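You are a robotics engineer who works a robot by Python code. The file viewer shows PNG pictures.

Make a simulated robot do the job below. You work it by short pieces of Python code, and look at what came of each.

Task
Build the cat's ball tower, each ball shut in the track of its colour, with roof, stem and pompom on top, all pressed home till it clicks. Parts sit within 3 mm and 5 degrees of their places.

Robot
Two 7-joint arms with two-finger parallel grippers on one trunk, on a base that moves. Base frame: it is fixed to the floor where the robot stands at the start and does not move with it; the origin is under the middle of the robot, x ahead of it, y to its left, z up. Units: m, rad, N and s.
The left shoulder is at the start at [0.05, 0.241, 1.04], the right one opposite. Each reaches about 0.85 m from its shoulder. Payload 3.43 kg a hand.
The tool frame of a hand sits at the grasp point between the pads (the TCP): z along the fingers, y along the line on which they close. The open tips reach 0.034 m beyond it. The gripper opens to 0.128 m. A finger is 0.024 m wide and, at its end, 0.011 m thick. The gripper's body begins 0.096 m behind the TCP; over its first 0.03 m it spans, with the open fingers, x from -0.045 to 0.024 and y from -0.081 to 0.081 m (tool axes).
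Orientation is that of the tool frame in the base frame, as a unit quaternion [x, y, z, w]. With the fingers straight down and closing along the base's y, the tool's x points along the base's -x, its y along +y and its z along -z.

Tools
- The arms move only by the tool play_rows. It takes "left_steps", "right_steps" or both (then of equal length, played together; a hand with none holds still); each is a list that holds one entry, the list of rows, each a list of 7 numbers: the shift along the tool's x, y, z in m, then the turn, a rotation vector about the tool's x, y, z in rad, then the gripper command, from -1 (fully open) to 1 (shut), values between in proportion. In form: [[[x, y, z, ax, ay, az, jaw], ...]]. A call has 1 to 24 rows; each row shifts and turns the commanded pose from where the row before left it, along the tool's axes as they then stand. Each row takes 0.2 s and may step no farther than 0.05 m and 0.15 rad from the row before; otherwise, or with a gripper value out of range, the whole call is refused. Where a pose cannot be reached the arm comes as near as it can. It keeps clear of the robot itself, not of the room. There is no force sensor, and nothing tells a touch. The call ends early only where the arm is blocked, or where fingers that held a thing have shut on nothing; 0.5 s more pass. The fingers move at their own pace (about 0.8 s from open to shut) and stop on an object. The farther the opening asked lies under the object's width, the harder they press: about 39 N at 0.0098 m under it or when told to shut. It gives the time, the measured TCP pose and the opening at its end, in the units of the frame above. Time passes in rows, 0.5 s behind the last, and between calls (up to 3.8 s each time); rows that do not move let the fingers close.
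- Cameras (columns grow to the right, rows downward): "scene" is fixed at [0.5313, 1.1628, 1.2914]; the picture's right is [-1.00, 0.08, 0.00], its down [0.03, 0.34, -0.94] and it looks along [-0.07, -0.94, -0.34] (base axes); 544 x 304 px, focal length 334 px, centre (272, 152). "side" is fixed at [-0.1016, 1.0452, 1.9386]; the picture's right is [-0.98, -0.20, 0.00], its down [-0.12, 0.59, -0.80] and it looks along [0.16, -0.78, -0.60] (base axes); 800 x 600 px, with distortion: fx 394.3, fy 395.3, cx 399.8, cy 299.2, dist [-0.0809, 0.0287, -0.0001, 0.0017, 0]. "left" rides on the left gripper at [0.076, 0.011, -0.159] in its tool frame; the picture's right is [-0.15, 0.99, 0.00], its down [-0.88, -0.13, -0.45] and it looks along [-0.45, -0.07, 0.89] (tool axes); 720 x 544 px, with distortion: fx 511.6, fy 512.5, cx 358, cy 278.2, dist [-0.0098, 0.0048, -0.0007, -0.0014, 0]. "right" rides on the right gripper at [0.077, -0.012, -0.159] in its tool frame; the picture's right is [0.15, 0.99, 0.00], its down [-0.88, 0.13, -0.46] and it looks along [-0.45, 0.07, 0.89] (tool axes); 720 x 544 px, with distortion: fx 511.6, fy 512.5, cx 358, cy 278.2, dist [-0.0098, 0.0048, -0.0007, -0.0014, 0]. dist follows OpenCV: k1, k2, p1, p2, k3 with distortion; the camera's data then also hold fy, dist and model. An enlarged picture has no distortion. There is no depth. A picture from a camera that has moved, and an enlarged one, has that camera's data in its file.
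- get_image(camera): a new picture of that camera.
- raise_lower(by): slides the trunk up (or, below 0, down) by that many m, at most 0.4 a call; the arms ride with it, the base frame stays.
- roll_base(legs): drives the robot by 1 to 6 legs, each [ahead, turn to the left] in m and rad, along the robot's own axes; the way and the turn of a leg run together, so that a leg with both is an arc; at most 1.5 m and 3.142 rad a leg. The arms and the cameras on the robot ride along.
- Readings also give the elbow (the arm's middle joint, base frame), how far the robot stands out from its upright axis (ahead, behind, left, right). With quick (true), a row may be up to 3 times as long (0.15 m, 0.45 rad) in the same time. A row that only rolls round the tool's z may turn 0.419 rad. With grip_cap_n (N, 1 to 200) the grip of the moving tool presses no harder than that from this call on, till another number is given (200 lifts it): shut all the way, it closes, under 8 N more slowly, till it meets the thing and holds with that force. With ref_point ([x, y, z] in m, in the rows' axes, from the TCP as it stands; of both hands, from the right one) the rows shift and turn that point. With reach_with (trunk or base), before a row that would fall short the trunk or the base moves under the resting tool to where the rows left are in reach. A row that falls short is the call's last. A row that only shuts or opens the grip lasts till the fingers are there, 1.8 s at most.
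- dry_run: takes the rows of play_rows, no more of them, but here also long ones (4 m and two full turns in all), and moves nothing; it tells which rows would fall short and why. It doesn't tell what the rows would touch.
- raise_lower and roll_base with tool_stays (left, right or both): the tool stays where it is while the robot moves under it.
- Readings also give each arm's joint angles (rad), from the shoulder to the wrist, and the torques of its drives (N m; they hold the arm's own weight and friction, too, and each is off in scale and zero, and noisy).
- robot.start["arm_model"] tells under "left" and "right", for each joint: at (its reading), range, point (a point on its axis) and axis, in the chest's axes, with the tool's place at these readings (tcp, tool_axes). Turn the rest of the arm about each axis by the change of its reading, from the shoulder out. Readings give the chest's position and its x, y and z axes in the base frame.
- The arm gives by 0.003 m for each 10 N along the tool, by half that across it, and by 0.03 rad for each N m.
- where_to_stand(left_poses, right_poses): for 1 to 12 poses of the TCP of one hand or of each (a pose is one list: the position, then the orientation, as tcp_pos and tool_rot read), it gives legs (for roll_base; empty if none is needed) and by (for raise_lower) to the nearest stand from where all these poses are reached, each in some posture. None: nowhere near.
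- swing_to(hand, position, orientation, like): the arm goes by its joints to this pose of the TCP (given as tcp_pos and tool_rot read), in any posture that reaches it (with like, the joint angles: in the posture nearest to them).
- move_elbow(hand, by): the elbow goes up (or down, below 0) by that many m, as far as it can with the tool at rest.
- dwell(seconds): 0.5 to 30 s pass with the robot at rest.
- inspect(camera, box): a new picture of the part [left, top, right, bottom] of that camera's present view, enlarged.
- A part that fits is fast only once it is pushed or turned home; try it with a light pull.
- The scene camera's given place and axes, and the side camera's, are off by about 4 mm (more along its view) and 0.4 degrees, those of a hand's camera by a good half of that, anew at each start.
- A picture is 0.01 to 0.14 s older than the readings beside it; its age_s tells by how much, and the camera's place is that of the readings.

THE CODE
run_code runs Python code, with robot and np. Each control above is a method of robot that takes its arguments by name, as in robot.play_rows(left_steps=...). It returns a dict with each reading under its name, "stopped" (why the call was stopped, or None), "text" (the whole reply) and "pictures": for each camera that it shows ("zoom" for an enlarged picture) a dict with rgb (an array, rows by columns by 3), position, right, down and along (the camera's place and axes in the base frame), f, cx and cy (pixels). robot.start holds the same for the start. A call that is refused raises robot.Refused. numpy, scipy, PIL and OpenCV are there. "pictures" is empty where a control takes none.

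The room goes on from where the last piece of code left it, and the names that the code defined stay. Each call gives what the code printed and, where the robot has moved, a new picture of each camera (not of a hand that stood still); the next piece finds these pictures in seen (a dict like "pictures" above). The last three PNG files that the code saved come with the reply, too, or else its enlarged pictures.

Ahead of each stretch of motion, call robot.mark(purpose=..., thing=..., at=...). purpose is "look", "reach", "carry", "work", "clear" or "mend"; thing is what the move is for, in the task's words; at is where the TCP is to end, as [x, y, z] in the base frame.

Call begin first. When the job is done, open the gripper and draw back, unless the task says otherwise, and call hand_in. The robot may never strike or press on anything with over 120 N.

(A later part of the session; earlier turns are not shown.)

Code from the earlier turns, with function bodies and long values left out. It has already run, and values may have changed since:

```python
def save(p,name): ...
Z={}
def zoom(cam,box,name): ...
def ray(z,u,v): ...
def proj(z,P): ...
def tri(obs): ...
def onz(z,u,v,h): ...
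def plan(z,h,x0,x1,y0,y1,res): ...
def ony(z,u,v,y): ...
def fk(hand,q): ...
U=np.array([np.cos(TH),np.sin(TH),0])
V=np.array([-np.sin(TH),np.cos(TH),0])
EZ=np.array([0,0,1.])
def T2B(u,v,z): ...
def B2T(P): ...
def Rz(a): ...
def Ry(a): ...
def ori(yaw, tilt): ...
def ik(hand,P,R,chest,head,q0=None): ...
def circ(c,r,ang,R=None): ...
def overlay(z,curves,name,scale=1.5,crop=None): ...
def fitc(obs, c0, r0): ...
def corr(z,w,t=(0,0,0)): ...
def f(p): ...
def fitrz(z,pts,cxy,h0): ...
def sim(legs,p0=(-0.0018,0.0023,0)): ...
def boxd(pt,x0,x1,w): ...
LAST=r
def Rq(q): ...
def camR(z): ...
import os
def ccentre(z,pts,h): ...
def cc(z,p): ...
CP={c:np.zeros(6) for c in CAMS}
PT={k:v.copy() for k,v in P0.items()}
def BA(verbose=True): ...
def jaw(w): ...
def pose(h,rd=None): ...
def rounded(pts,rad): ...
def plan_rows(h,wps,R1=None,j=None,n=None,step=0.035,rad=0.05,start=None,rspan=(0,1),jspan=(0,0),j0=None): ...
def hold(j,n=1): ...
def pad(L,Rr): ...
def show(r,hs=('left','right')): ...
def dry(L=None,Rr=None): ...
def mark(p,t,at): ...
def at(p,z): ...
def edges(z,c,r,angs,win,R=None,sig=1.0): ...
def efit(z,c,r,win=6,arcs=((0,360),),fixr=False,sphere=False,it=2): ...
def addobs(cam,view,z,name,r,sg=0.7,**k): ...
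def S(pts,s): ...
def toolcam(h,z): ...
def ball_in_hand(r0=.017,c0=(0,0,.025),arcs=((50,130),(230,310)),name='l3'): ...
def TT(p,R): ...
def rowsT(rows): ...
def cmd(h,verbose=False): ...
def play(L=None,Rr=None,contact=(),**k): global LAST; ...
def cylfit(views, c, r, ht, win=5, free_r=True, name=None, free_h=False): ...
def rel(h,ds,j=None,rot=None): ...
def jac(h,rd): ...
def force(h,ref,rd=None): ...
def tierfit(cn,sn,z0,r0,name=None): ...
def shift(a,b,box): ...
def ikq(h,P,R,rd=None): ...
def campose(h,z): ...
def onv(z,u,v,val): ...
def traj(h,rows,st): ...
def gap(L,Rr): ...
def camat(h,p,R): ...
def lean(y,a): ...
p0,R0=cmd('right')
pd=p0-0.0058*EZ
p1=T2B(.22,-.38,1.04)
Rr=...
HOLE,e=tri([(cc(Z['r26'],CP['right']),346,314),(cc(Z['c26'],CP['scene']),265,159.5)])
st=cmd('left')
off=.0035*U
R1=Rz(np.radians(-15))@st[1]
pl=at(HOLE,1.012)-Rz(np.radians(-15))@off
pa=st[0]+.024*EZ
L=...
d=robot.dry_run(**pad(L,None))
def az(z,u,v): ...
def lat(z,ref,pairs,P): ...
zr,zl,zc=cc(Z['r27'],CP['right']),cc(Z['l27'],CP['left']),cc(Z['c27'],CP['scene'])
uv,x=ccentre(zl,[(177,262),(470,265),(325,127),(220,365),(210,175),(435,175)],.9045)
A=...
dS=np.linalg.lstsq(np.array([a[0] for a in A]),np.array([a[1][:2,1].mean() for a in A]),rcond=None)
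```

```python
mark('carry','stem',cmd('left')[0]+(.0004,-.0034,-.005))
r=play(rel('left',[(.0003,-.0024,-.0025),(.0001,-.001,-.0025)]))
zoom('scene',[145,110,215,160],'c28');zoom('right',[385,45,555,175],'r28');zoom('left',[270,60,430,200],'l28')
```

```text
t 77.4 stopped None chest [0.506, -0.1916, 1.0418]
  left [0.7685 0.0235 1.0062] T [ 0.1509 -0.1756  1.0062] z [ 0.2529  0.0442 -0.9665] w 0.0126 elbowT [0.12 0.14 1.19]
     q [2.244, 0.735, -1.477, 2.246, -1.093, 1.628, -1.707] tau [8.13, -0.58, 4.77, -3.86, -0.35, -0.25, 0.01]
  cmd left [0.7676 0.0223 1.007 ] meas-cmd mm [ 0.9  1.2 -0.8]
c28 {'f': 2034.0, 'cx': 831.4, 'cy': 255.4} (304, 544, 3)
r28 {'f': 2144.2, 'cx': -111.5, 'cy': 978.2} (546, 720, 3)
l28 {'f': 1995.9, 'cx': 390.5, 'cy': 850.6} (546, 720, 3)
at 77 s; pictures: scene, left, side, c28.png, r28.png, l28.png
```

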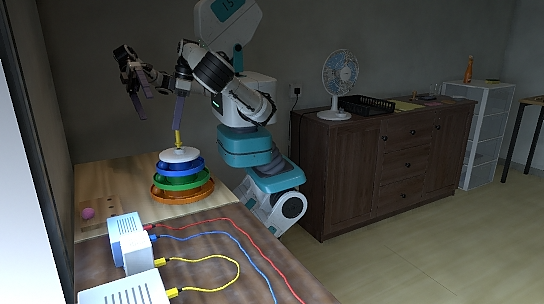

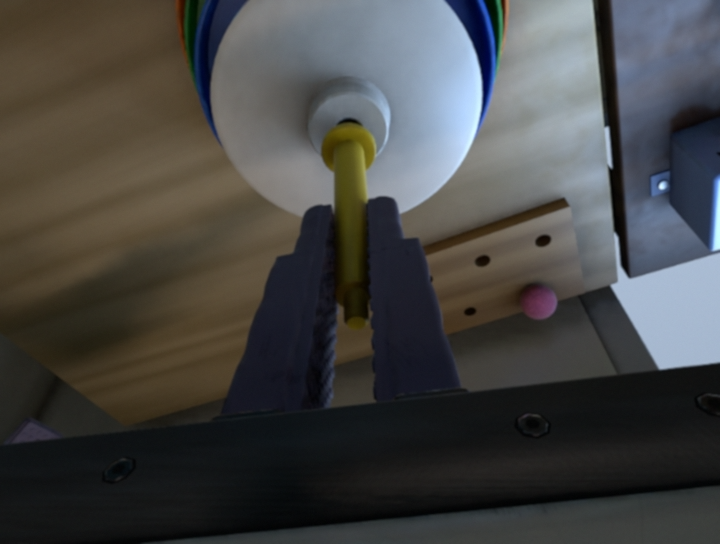

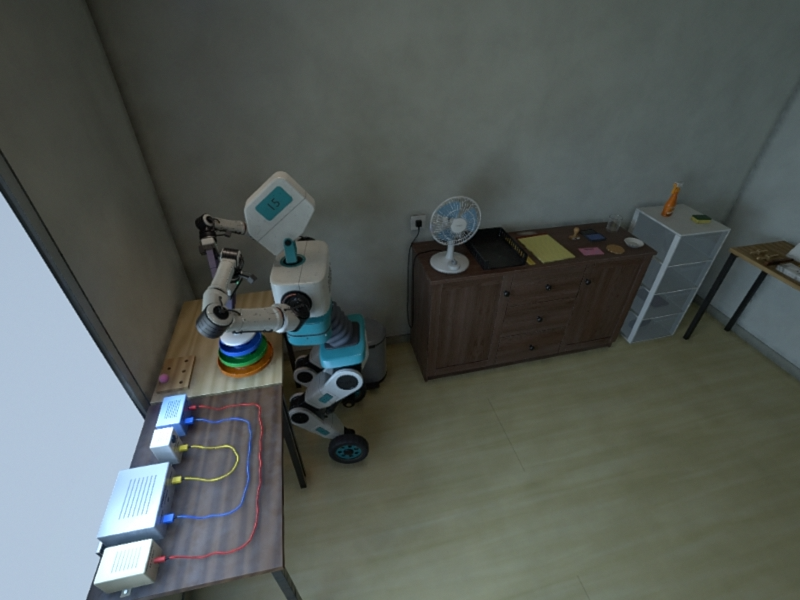

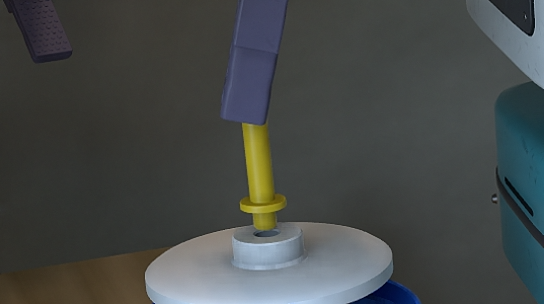

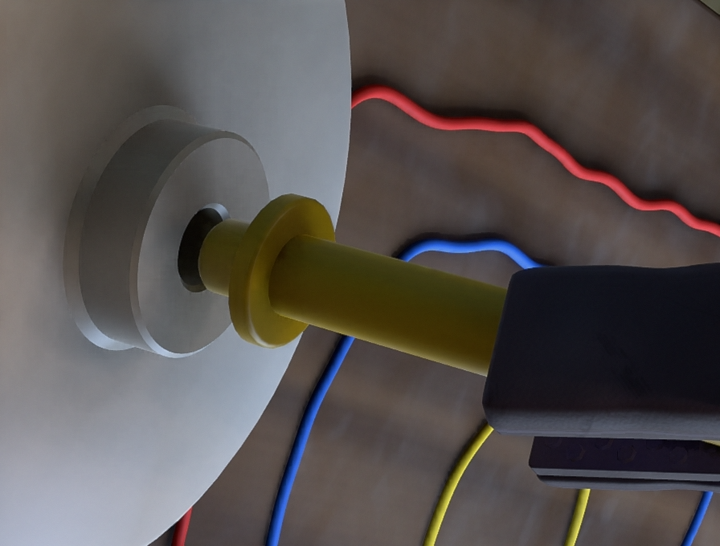

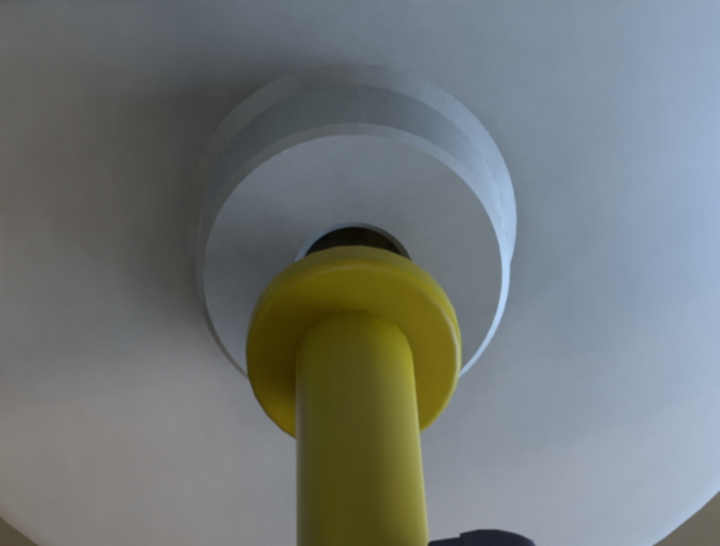

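```python
zr,zl=cc(Z['r28'],CP['right']),cc(Z['l28'],CP['left'])
uv,x=ccentre(zl,[(204,275),(502,275),(355,135),(235,185),(465,182),(240,365)],.9045);print(uv,x)
A=[lat(zr,[(204.5,247)],[[(232,221),(210,292)],[(302,236),(279,316)],[(507,290),(484,376)]],HOLE),lat(zl,[uv],[[(246,358),(462,352)],[(296,380),(414,365)]],HOLE)]
dS=np.linalg.solve(np.array([a[0] for a in A]),np.array([a[1][:2,1].mean() for a in A]));print(dS*1000)
if np.linalg.norm(dS)<.001:
    REF=LAST;mark('carry','stem',cmd('left')[0]-.013*EZ)
    r=play(rel('left',[(-dS[0],-dS[1],-.003),(0,0,-.003),(0,0,-.0035),(0,0,-.0035)]),contact=('left',));F=force('left',REF);print('F',F)
    zoom('right',[385,45,555,175],'r29')
    if F[2]>-7 and pose('left')[0][2]<.997:
        mark('work','stem',at(cmd('left')[0],.9905))
        r=play(rel('left',[(0,0,-.003)]+[(.0003,0,-.003)]*3),contact=('left',));print('F',force('left',REF))
        zoom('right',[385,45,555,175],'r30');zoom('scene',[130,110,240,208],'c30')
```

```text
[352.7016 280.1795] [0.7706 0.0247 0.0189]
n [-0.8965 -0.443 ] z, offset, width [[0.9077, -0.0008, 0.0127], [0.9234, -0.0008, 0.0139], [0.9655, -0.0006, 0.0139]]
n [-0.0637  0.998 ] z, offset, width [[0.924, -0.0003, 0.0257], [0.9283, -0.0002, 0.014]]
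[ 0.9983 -0.174 ]
at 77 s; pictures: none, as the robot has not moved
```

```python
REF=LAST;mark('carry','stem',cmd('left')[0]-.013*EZ)
r=play(rel('left',[(-.0008,.00015,-.0015),(0,0,-.003),(0,0,-.004),(0,0,-.0045)]),contact=('left',));F=force('left',REF);print('F',F)
zoom('right',[385,45,555,175],'r29')
if F[2]>-7 and pose('left')[0][2]<.997:
    mark('work','stem',at(cmd('left')[0],.9905))
    r=play(rel('left',[(0,0,-.003)]+[(.0003,0,-.003)]*3),contact=('left',));print('F',force('left',REF))
    zoom('right',[385,45,555,175],'r30');zoom('scene',[130,110,240,208],'c30')
```

```text
t 78.5 stopped None chest [0.506, -0.1916, 1.0418]
  left [0.7681 0.0228 0.9945] T [ 0.1503 -0.1761  0.9945] z [ 0.2529  0.0442 -0.9665] w 0.0126 elbowT [0.12 0.14 1.19]
     q [2.224, 0.74, -1.489, 2.281, -1.122, 1.607, -1.684] tau [7.82, -0.65, 5.09, -3.85, -0.1, -0.35, -0.04]
  cmd left [0.7668 0.0224 0.994 ] meas-cmd mm [1.3 0.4 0.5]
F [-0.5 -0.9  0. ]
r29 {'f': 2144.2, 'cx': -111.5, 'cy': 978.2} (546, 720, 3)
t 79.6 stopped None chest [0.5057, -0.1903, 1.0413]
  left [0.7683 0.0233 0.9906] T [ 0.1507 -0.1757  0.9906] z [ 0.2543  0.0485 -0.9659] w 0.0126 elbowT [0.12 0.14 1.19]
     q [2.213, 0.738, -1.492, 2.288, -1.136, 1.604, -1.679] tau [2.74, -2.96, 0.44, -0.71, 0.49, -0.89, 0.09]
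  cmd left [0.7677 0.0224 0.982 ] meas-cmd mm [0.6 0.9 8.6]
F [  2.9  -3.9 -20.6]
r30 {'f': 2144.2, 'cx': -111.5, 'cy': 978.2} (546, 720, 3)
c30 {'f': 1037.8, 'cx': 541.9, 'cy': 130.3} (304, 544, 3)
at 80 s; pictures: scene, left, side, r29.png, r30.png, c30.png
```

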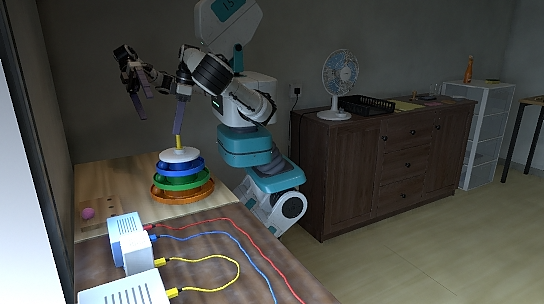

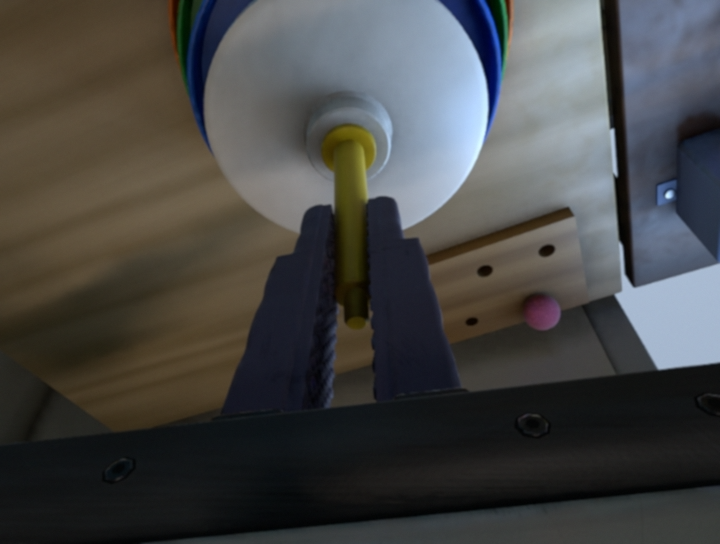

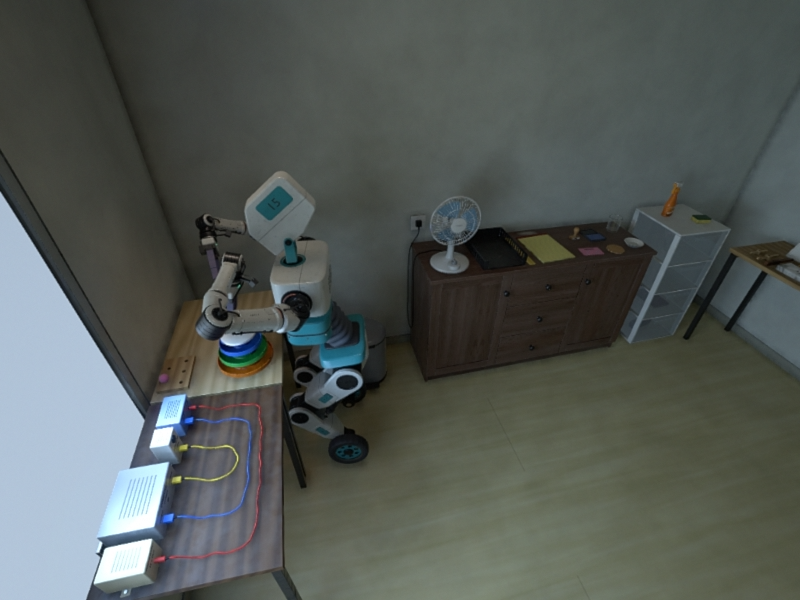

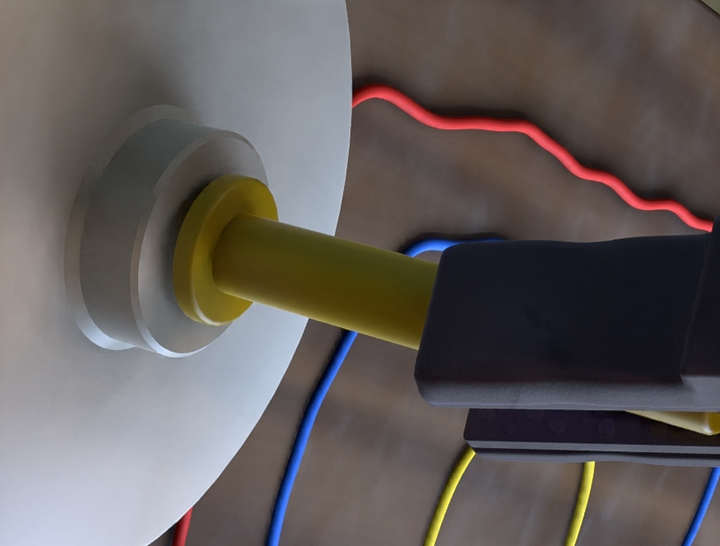

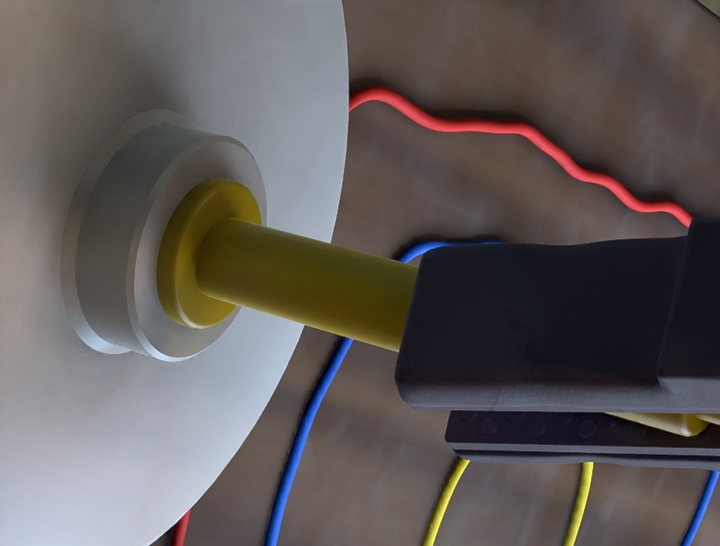

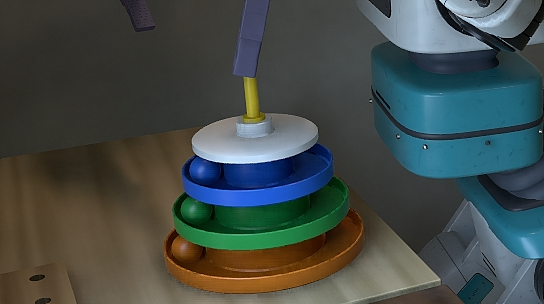

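```python
mark('work','stem',at(cmd('left')[0],.994))
r=play(rel('left',[(-.0006,0,.006),(-.0003,0,.005),(0,0,.0025)]),contact=('left',));print('F',force('left',REF))
zoom('right',[385,45,555,175],'r31');zoom('scene',[130,110,240,208],'c31');print('finger',shift('c30','c31',(228,40,268,85)),'orange',shift('c30','c31',(175,258,350,293)))
```

```text
t 80.5 stopped None chest [0.506, -0.191, 1.0408]
  left [0.7668 0.0222 0.9935] T [ 0.1488 -0.1761  0.9935] z [ 0.2492  0.0419 -0.9675] w 0.0126 elbowT [0.12 0.14 1.19]
     q [2.213, 0.738, -1.482, 2.279, -1.122, 1.613, -1.684] tau [10.2, -0.2, 6.52, -5.05, -0.76, -0.25, -0.02]
  cmd left [0.7668 0.0224 0.9955] meas-cmd mm [ 0.  -0.2 -2. ]
F [-0.6 -0.   7.5]
r31 {'f': 2144.2, 'cx': -111.5, 'cy': 978.2} (546, 720, 3)
c31 {'f': 1037.8, 'cx': 541.9, 'cy': 130.3} (304, 544, 3)
finger (array([-0.2, -2.2]), 0.99) orange (array([ 1.4, -2. ]), 0.97)
at 81 s; pictures: scene, side, r31.png, c31.png
```

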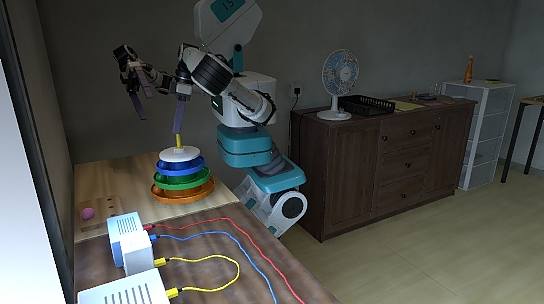

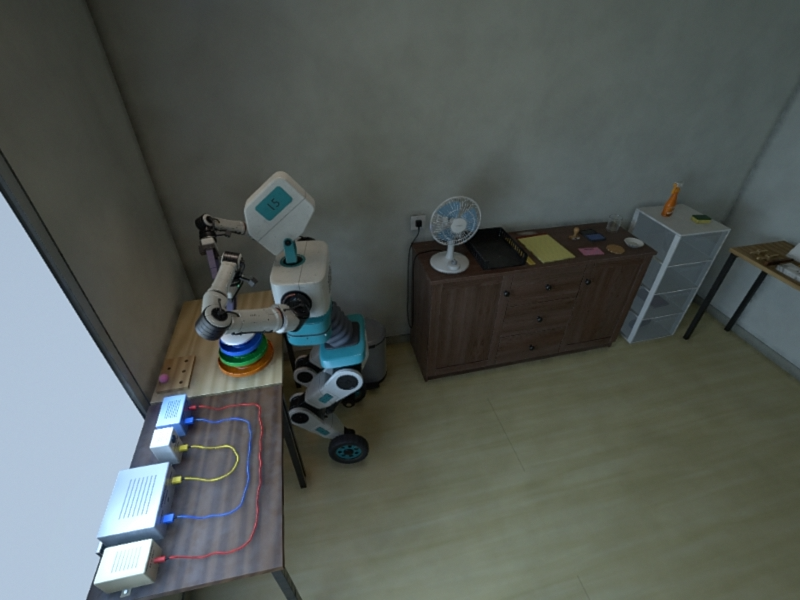

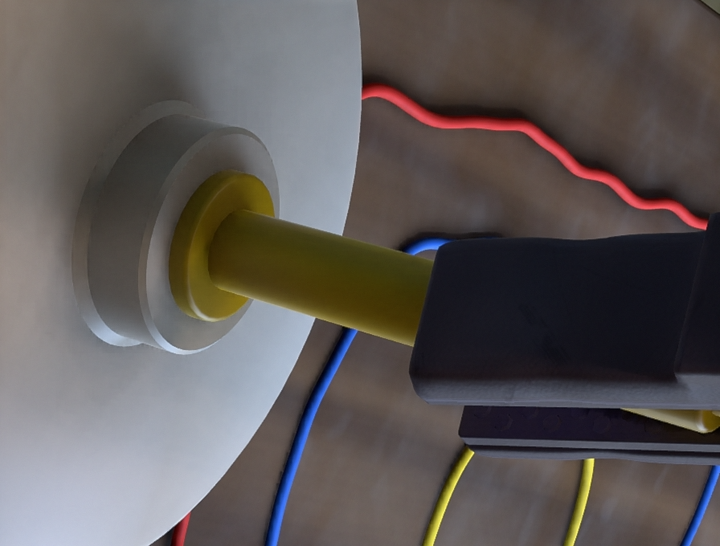

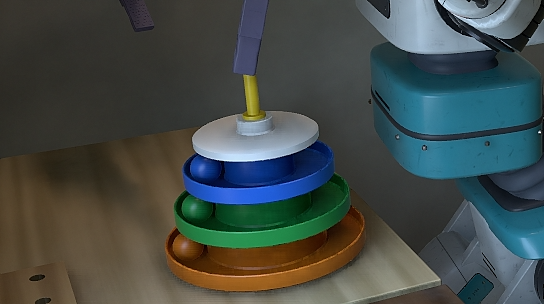

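```python
p0,R0=cmd('left');pd=p0-0.0053*EZ;p1=at(p0,1.065)
L=rel('left',[(0,0,-.003),(0,0,-.0023)])+hold(1,1)+hold(jaw(.056),1)+plan_rows('left',[p1],None,n=4,start=(pd,R0),j0=jaw(.056))
d=robot.dry_run(**pad(L,None));print(d['text'])
if 'every row is in reach' in d['text']:
    mark('clear','stem',p1);r=play(L);C32=cmd('left');R32=LAST
    zoom('right',[400,30,650,200],'r32w');zoom('scene',[150,110,210,160],'c32');zoom('right',[510,80,650,185],'r32');zoom('left',[280,130,420,260],'l32')
```

```text
every row is in reach
t 83.0 stopped None chest [0.5059, -0.1905, 1.0409]
  left [0.7671 0.022  1.0644] T [ 0.149  -0.1764  1.0644] z [ 0.2568  0.0442 -0.9655] w 0.0554 elbowT [0.11 0.13 1.21]
     q [2.332, 0.702, -1.415, 2.101, -0.986, 1.737, -1.765] tau [8.32, -1.52, 4.73, -4.49, -0.3, -0.17, 0.01]
  cmd left [0.7668 0.0223 1.0648] meas-cmd mm [ 0.3 -0.3 -0.4]
r32w {'f': 1462.9, 'cx': -120.3, 'cy': 740.4} (546, 720, 3)
c32 {'f': 2034.0, 'cx': 831.4, 'cy': 255.4} (304, 544, 3)
r32 {'f': 2605.5, 'cx': -775.7, 'cy': 1016.1} (546, 720, 3)
l32 {'f': 2152.4, 'cx': 393.2, 'cy': 622.7} (546, 720, 3)
at 83 s; pictures: scene, left, side, c32.png, r32.png, l32.png
```

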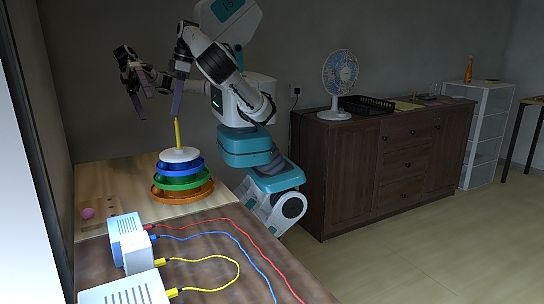

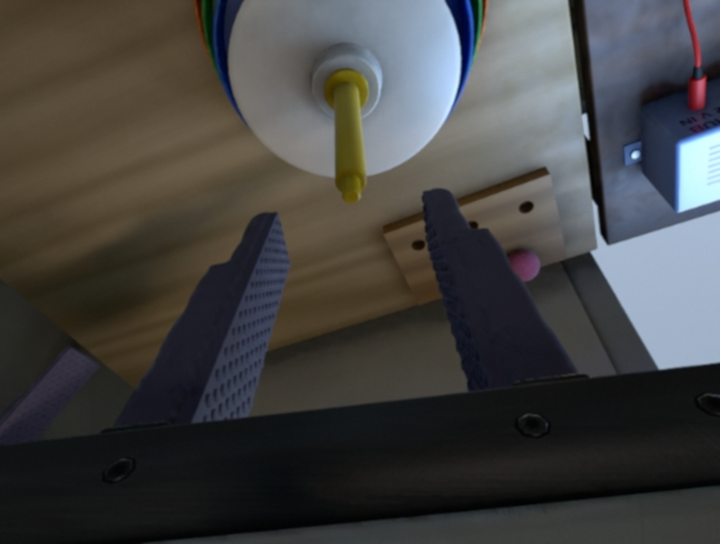

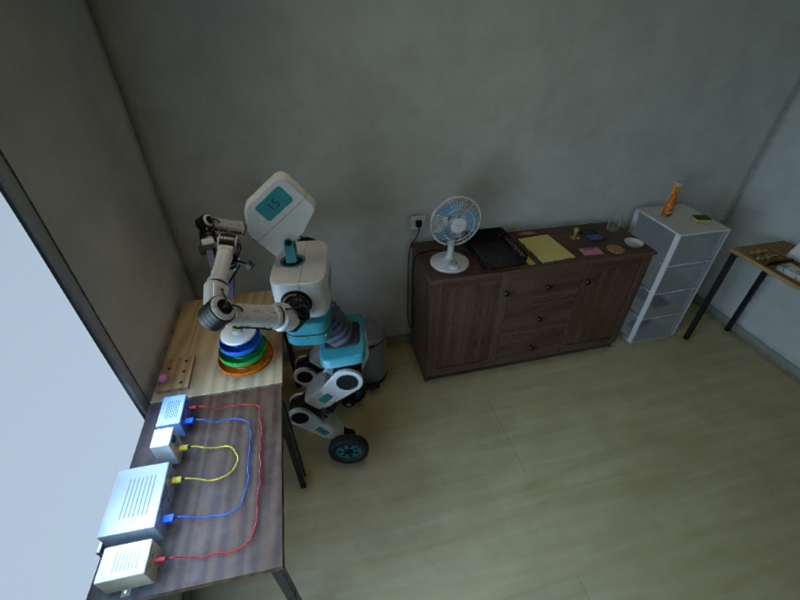

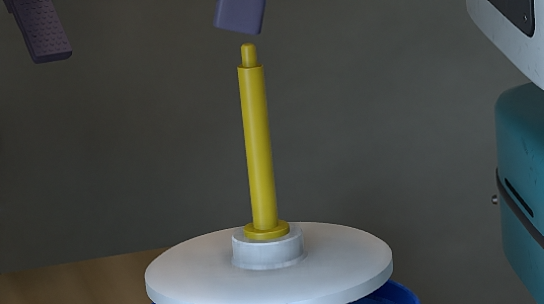

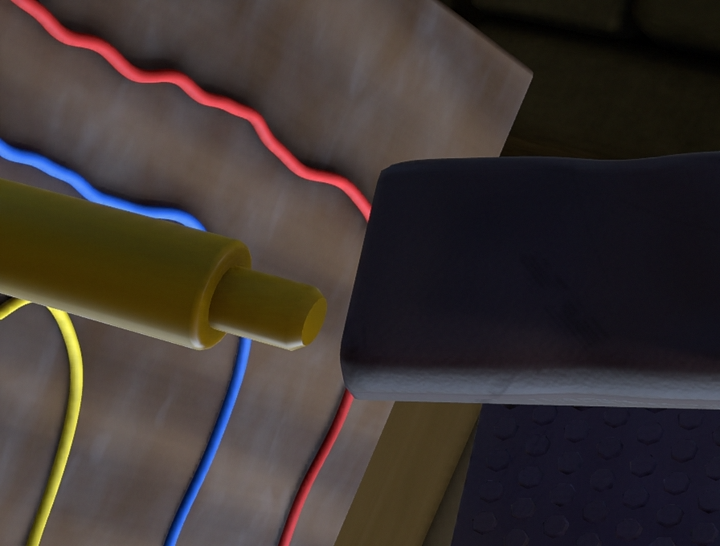

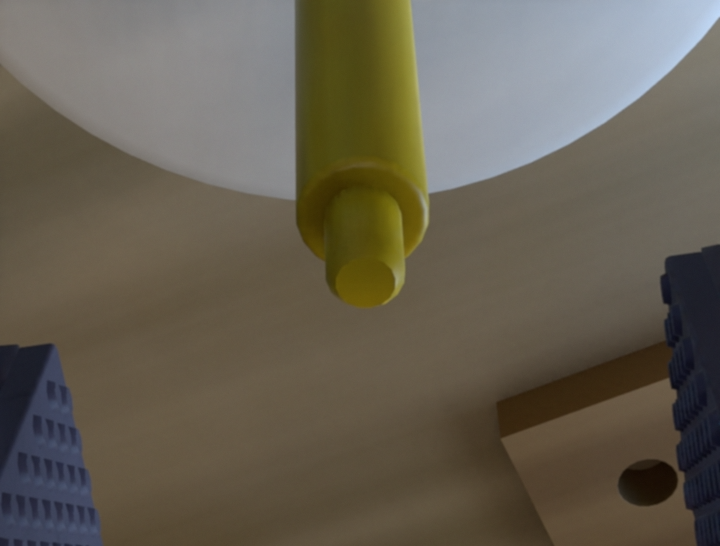

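```python
PIN,e=tri([(cc(Z['r32'],CP['right']),314,320),(cc(Z['l32'],CP['left']),365,283.5),(cc(Z['c32'],CP['scene']),247.5,45)]);print(PIN,e)
BA(False);print(PT['pom'])
st=cmd('left');R1=ori(0,15);gp=PT['pom']-R1@np.array([.001,0,.026])+.0007*EZ
L=plan_rows('left',[T2B(.27,-.125,1.06),gp-.012*U+.06*EZ,gp],R1,rad=.06,n=16,start=st,rspan=(.05,.7))
d=robot.dry_run(**pad(L,None));print(d['text'])
if 'every row is in reach' in d['text']:
    mark('reach','pompom',gp);r=play(L);print(gp)
    cp_=ball_in_hand(r0=.018,c0=(0.001,0,.026),arcs=((0,360),),name='l33');zoom('side',[145,355,190,395],'s33');zoom('scene',[65,190,115,228],'c33')
```

```text
[0.7712 0.0236 1.0163] [0.0009, 0.001, 0.0001]
[1.0199 0.2282 0.7705]
every row is in reach
t 86.5 stopped None chest [0.506, -0.1909, 1.0415]
  left [1.0157 0.2247 0.7961] T [ 0.4596 -0.0961  0.7961] z [ 0.2317  0.1096 -0.9666] w 0.0554 elbowT [0.18 0.11 1.06]
     q [1.679, 0.66, -1.799, 1.361, -1.653, 1.26, -2.272] tau [15.62, 0.15, 6.82, -0.69, -0.32, -0.41, 0.07]
  cmd left [1.0145 0.2257 0.7964] meas-cmd mm [ 1.2 -1.  -0.3]
[1.0146 0.2258 0.7966]
l33 {'f': 1999.4, 'cx': 371.5, 'cy': 422.2} (546, 720, 3)
ball in tool [0.003  0.0006 0.0269] 0.018082573486756067 0.40992956869245933 by size [0.0034 0.0006 0.026 ]
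s33 {'f': 5635.0, 'cx': 3830.9, 'cy': -816.6} (602, 800, 3)
c33 {'f': 2676.3, 'cx': 1728.0, 'cy': -304.0} (304, 544, 3)
at 87 s; pictures: scene, left, side, l33.png, s33.png, c33.png
```

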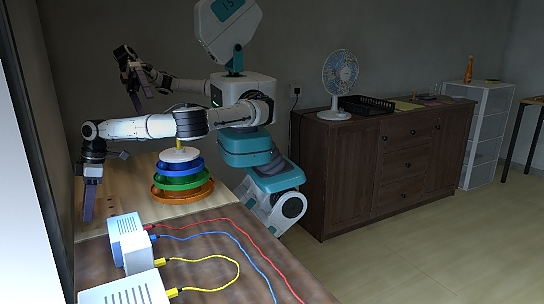

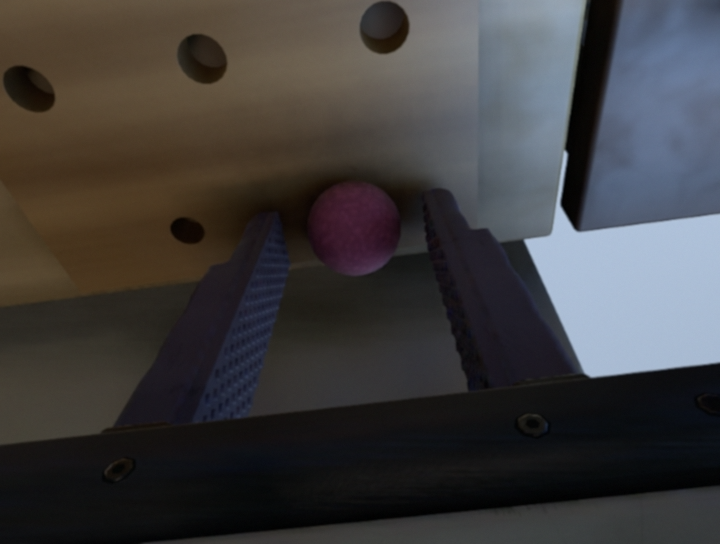

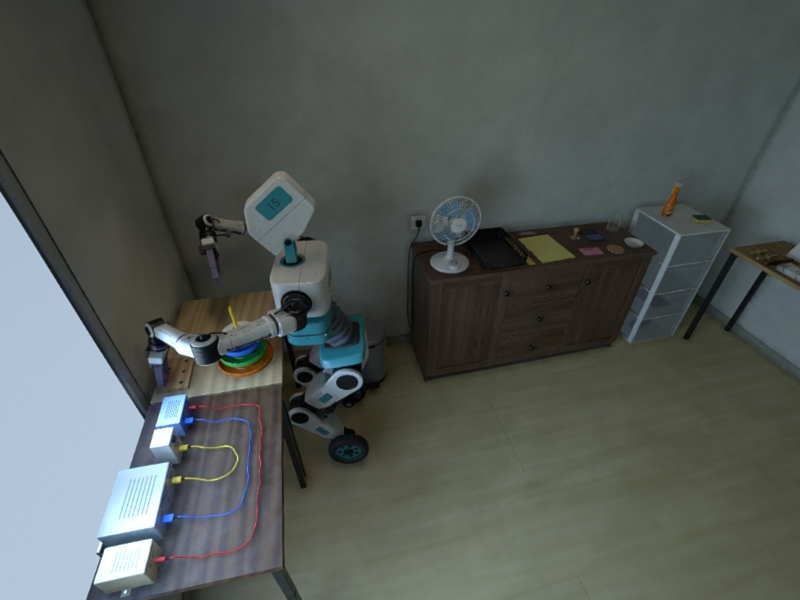

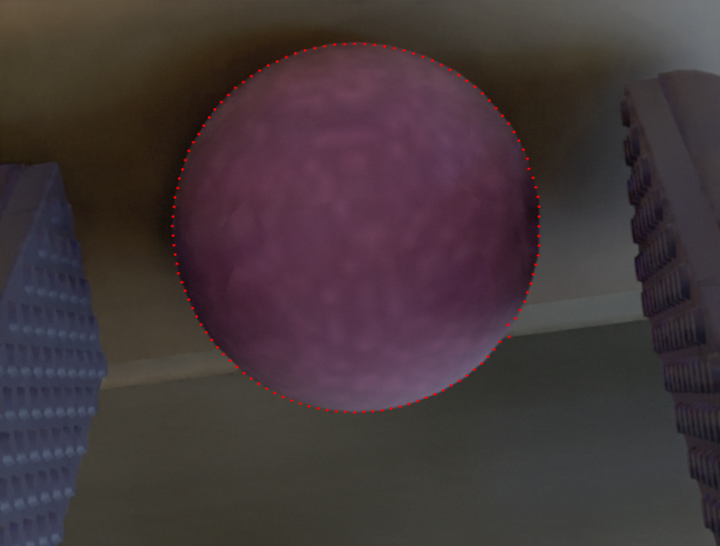

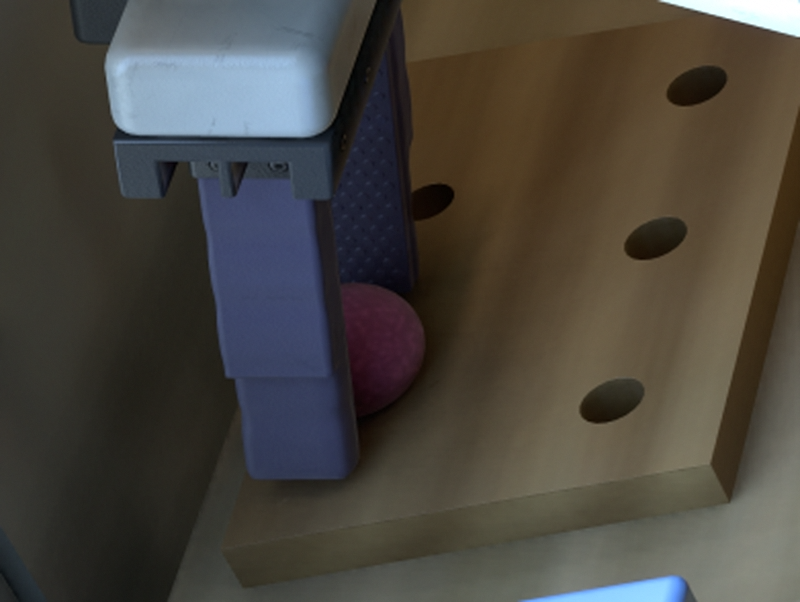

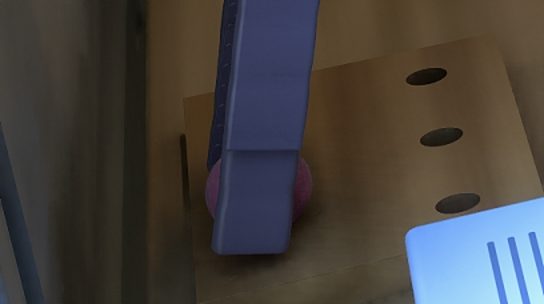

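```python
r=play(hold(1,1))
zoom('left',[280,170,430,310],'l34');print('in hand shift',shift('l33','l34',(270,140,440,310)))
st=cmd('left');R1=Rz(np.radians(-15))@st[1];cpm=np.array([.003,.0001,.0268])
pl=at(PIN,1.0385)-R1@cpm;pa=st[0]+.02*EZ
L=rel('left',[(0,0,.004),(0,0,.007),(0,0,.009)])+plan_rows('left',[at(pa,.87),at(pl+.10*U+.03*V,1.085),at(pl,1.085),pl],R1,rad=.05,n=19,start=(pa,st[1]),rspan=(.1,.9))
d=robot.dry_run(**pad(L,None));print(d['text'])
if 'every row is in reach' in d['text'] and .03<r['left_grip_width']<.038:
    mark('carry','pompom',at(pl,1.043));r=play(L);print(pl)
    zoom('scene',[155,98,200,135],'c35');zoom('right',[510,80,650,185],'r35');zoom('left',[280,170,430,310],'l35');print('in hand shift',shift('l34','l35',(270,140,440,310)));zoom('side',[215,285,250,325],'s35');zoom('left',[250,110,460,290],'l35w');save(Z['r35'],'r35.png');save(Z['c35'],'c35.png')
```

```text
t 87.5 stopped None chest [0.506, -0.1909, 1.0415]
  left [1.0147 0.2259 0.7957] T [ 0.4592 -0.0946  0.7957] z [ 0.2332  0.1119 -0.966 ] w 0.0346 elbowT [0.18 0.11 1.07]
     q [1.679, 0.663, -1.799, 1.368, -1.655, 1.26, -2.271] tau [15.86, -0.28, 6.74, -1.2, -0.24, -0.34, 0.0]
  cmd left [1.0144 0.2258 0.7961] meas-cmd mm [ 0.3  0.1 -0.4]
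l34 {'f': 1999.4, 'cx': 371.5, 'cy': 422.2} (546, 720, 3)
in hand shift (array([-9.7,  6.6]), 0.83)
every row is in reach
t 92.3 stopped None chest [0.5061, -0.1918, 1.0437]
  left [0.7683 0.0247 1.0664] T [ 0.1512 -0.1745  1.0664] z [ 0.2553  0.0396 -0.966 ] w 0.0346 elbowT [0.11 0.13 1.21]
     q [2.325, 0.705, -1.414, 2.094, -0.99, 1.74, -1.778] tau [7.74, -0.68, 4.61, -4.56, -0.23, -0.12, -0.03]
  cmd left [0.7674 0.0232 1.0655] meas-cmd mm [0.9 1.5 0.9]
[0.7672 0.0228 1.0652]
c35 {'f': 2748.7, 'cx': 1048.4, 'cy': 443.7} (304, 544, 3)
r35 {'f': 2605.5, 'cx': -775.7, 'cy': 1016.1} (546, 720, 3)
l35 {'f': 1999.4, 'cx': 371.5, 'cy': 422.2} (546, 720, 3)
in hand shift (array([ 1.2, -0.3]), 0.9)
s35 {'f': 5837.5, 'cx': 2919.5, 'cy': 213.6} (602, 800, 3)
l35w {'f': 1554.1, 'cx': 368.7, 'cy': 510.4} (546, 720, 3)
at 92 s; pictures: scene, left, side, l35w.png, r35.png, c35.png
```

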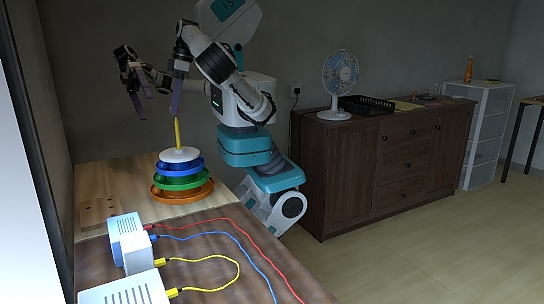

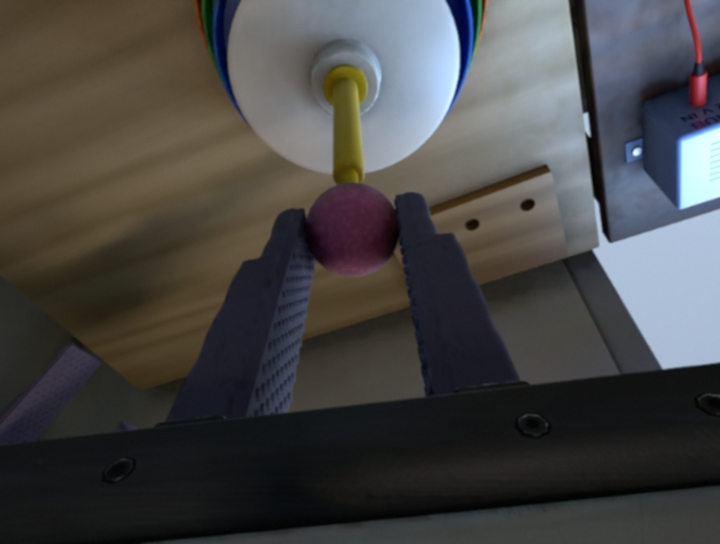

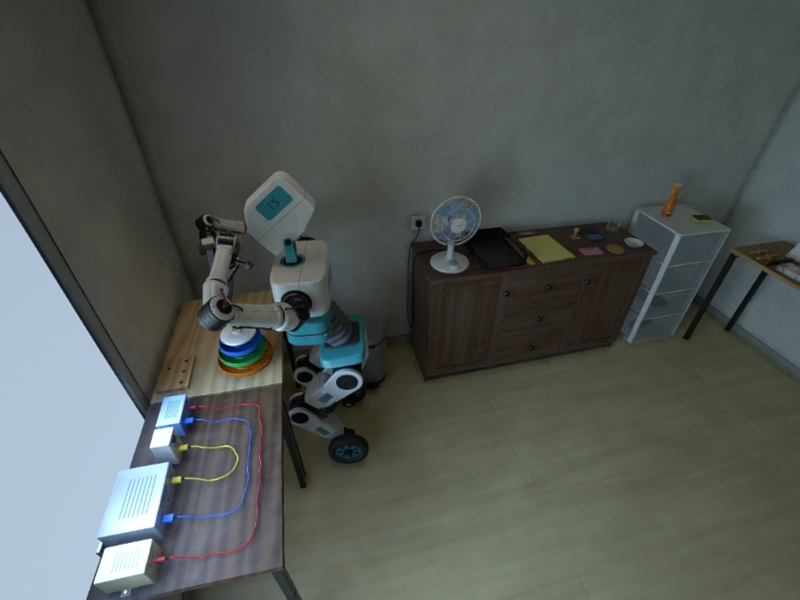

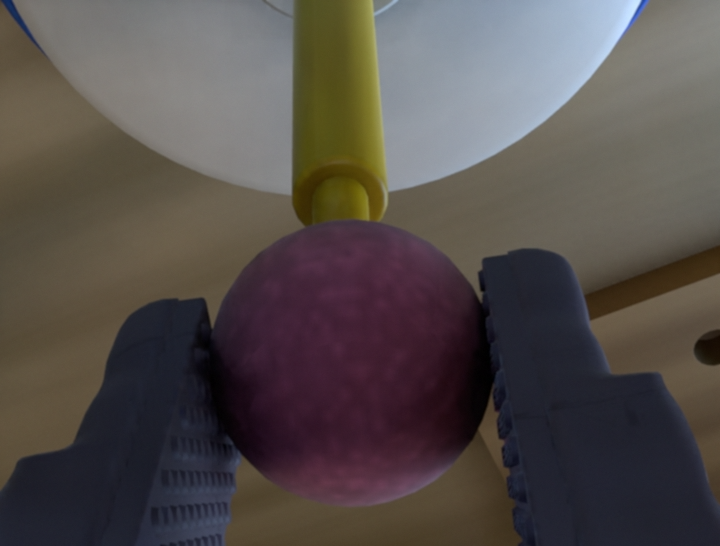

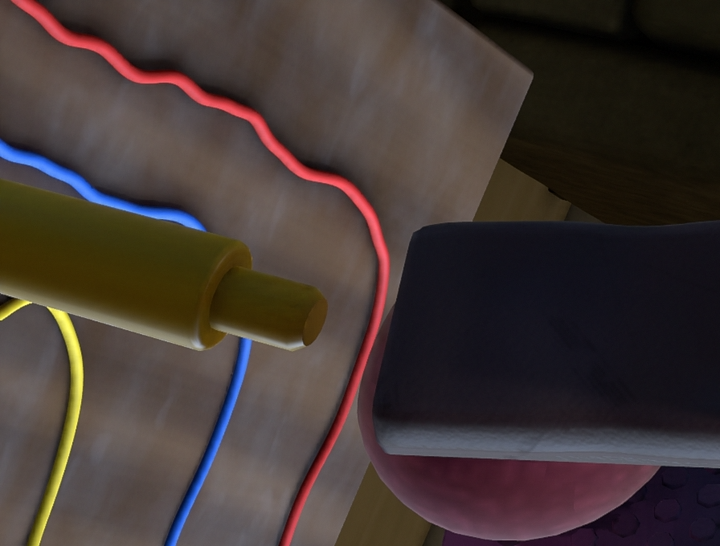

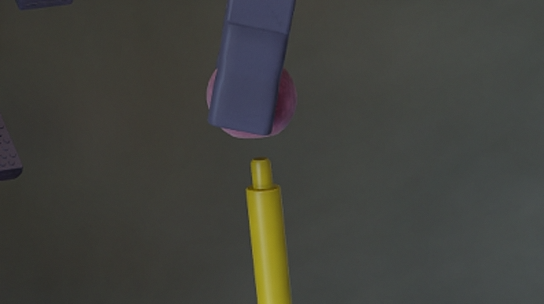

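```python
def sphc(z,pts):
    D=np.array([ray(z,*p)[1] for p in pts]);a=np.linalg.lstsq(D,np.ones(len(D)),rcond=None)[0];c=1/np.linalg.norm(a);d=a*c
    return proj(z,z['position']+d)[0],np.sqrt(1-c*c)
zr,zl,zc=cc(Z['r35'],CP['right']),cc(Z['l35w'],CP['left']),cc(Z['c35'],CP['scene'])
ur,sr=sphc(zr,[(391,311),(370,350),(358,405),(368,455),(400,500),(450,530),(515,541),(580,529),(625,502),(658,466)])
uc,sc=sphc(zc,[(207,96),(216,70),(284,69),(297,99),(285,128)])
ul,sl=sphc(zl,[(352,220),(352,506),(211,360),(495,365),(250,262),(455,265),(255,468),(452,466)])
PC,e=tri([(zr,*ur),(zl,*ul),(zc,*uc)]);print(PC,e,[s*np.linalg.norm(PC-z['position']) for s,z in((sr,zr),(sl,zl),(sc,zc))])
def nearpt(z,uv): o,d=ray(z,*uv);return o+d*((PC-o)@d)
c,r_,E,m=efit(zl,nearpt(zl,ul),.018,win=5,sphere=True,arcs=((35,145),(205,335)));ul=proj(zl,c)[0];print(ul,r_,m)
c,r_,E2,m=efit(zr,nearpt(zr,ur),.018,win=6,sphere=True,arcs=((35,205),));print(ur,proj(zr,c)[0],r_,m);ur=proj(zr,c)[0]
A=[lat(zr,[(315,320)],[[ur]],PIN),lat(zl,[(292,195),(388,193)],[[ul]],PIN),lat(zc,[(260,159)],[[uc]],PIN)]
dS=np.linalg.lstsq(np.array([a[0] for a in A]),np.array([a[1][0,1] for a in A]),rcond=None)[0];print(dS*1000)
overlay(zr,[E2],'r35.png',1.2)
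z=robot.inspect(camera='scene',box=[163,102,189,124])['pictures']['zoom'];overlay(z,[],'c35b.png',2)
print(os.listdir('.')[:0])
```

```text
[0.7722 0.0245 1.0417] [0.0014, 0.0009, 0.0007] [np.float64(0.017660256575656383), np.float64(0.017911837071265525), np.float64(0.017856347769516973)]
[351.3248 364.0489] 0.01802145346614599 0.369567825598787
[521.3714 390.1013] [521.4986 388.207 ] 0.017815159175117525 0.3636946372116672
n [-0.8962 -0.4436] z, offset, width [[1.0428, -0.0011, 0.0]]
n [-0.0551  0.9985] z, offset, width [[1.0422, 0.0005, 0.0]]
n [0.9791 0.2035] z, offset, width [[1.0409, 0.0008, 0.0]]
[0.7957 0.5585]
[]
at 92 s; pictures: r35.png, c35b.png
```

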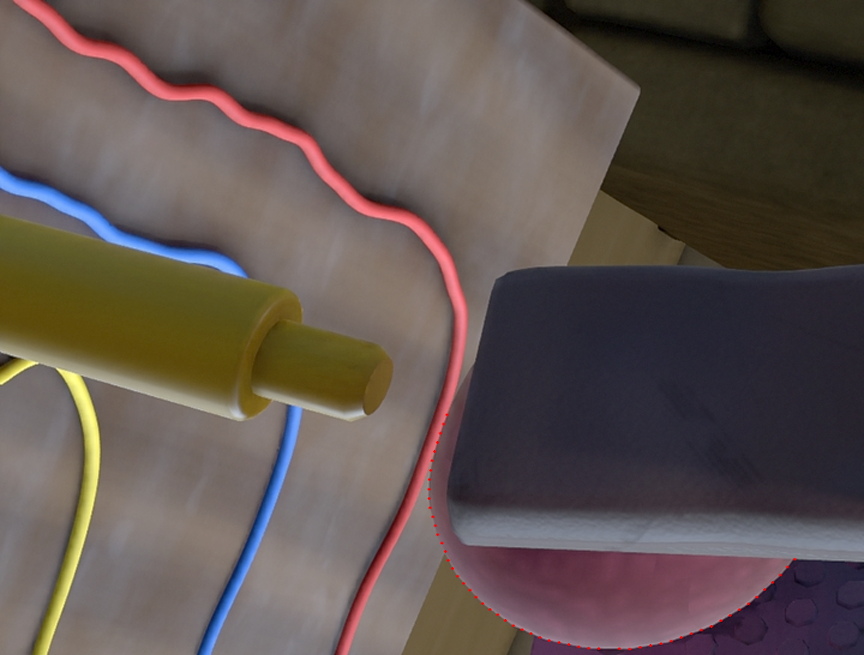

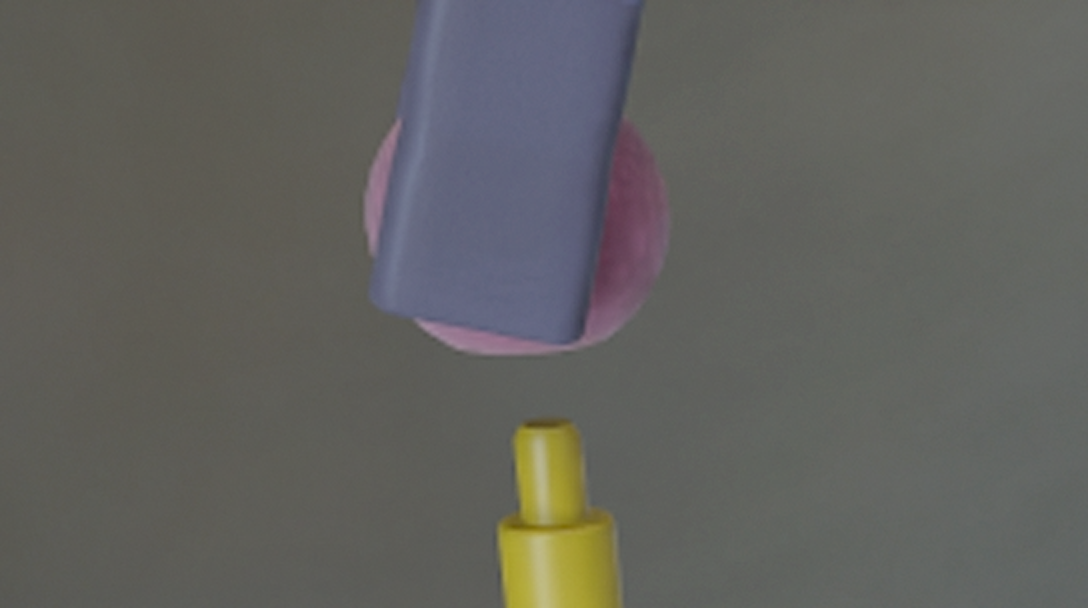

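```python
mark('carry','pompom',cmd('left')[0]+(-dS[0],-dS[1],-.009))
r=play(rel('left',[(-dS[0],-dS[1],-.003),(0,0,-.003),(0,0,-.003)]))
def pomfit(n,dz):
    zr=cc(zoom('right',[510,80,650,185],'r'+n),CP['right']);zl=cc(zoom('left',[250,110,460,290],'l'+n),CP['left']);zoom('scene',[155,98,200,135],'c'+n)
    c,r_,E2,m=efit(zr,nearpt(cc(Z['r35'],CP['right']),ur)+(-.0008,-.0005,dz),.0178,win=12,sphere=True,arcs=((35,130),),fixr=True,it=3);print(c,m)
    overlay(zr,[E2],'r'+n+'.png',1)
    return zr,zl,proj(zr,c)[0]
zr,zl,ur2=pomfit('36',-.009);print(shift('r35','r36',(150,220,250,355)))
lat(zr,[(315,320)],[[ur2]],PIN)
```

```text
t 93.2 stopped None chest [0.5061, -0.1918, 1.0437]
  left [0.7663 0.0227 1.0573] T [ 0.1486 -0.1754  1.0573] z [ 0.2572  0.0398 -0.9655] w 0.0346 elbowT [0.11 0.13 1.21]
     q [2.311, 0.709, -1.417, 2.122, -1.004, 1.723, -1.763] tau [7.83, -0.61, 4.76, -4.27, -0.33, -0.27, 0.01]
  cmd left [0.7666 0.0227 1.0566] meas-cmd mm [-0.3 -0.   0.7]
r36 {'f': 2605.5, 'cx': -775.7, 'cy': 1016.1} (546, 720, 3)
l36 {'f': 1554.1, 'cx': 368.7, 'cy': 510.4} (546, 720, 3)
c36 {'f': 2748.7, 'cx': 1048.4, 'cy': 443.7} (304, 544, 3)
[0.7721 0.0245 1.0333] 0.21969161720331254
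(array([-0.5, -0.6]), 0.99)
n [-0.8963 -0.4434] z, offset, width [[1.0335, -0.0001, 0.0]]
at 93 s; pictures: scene, left, side, l36.png, c36.png, r36.png
```

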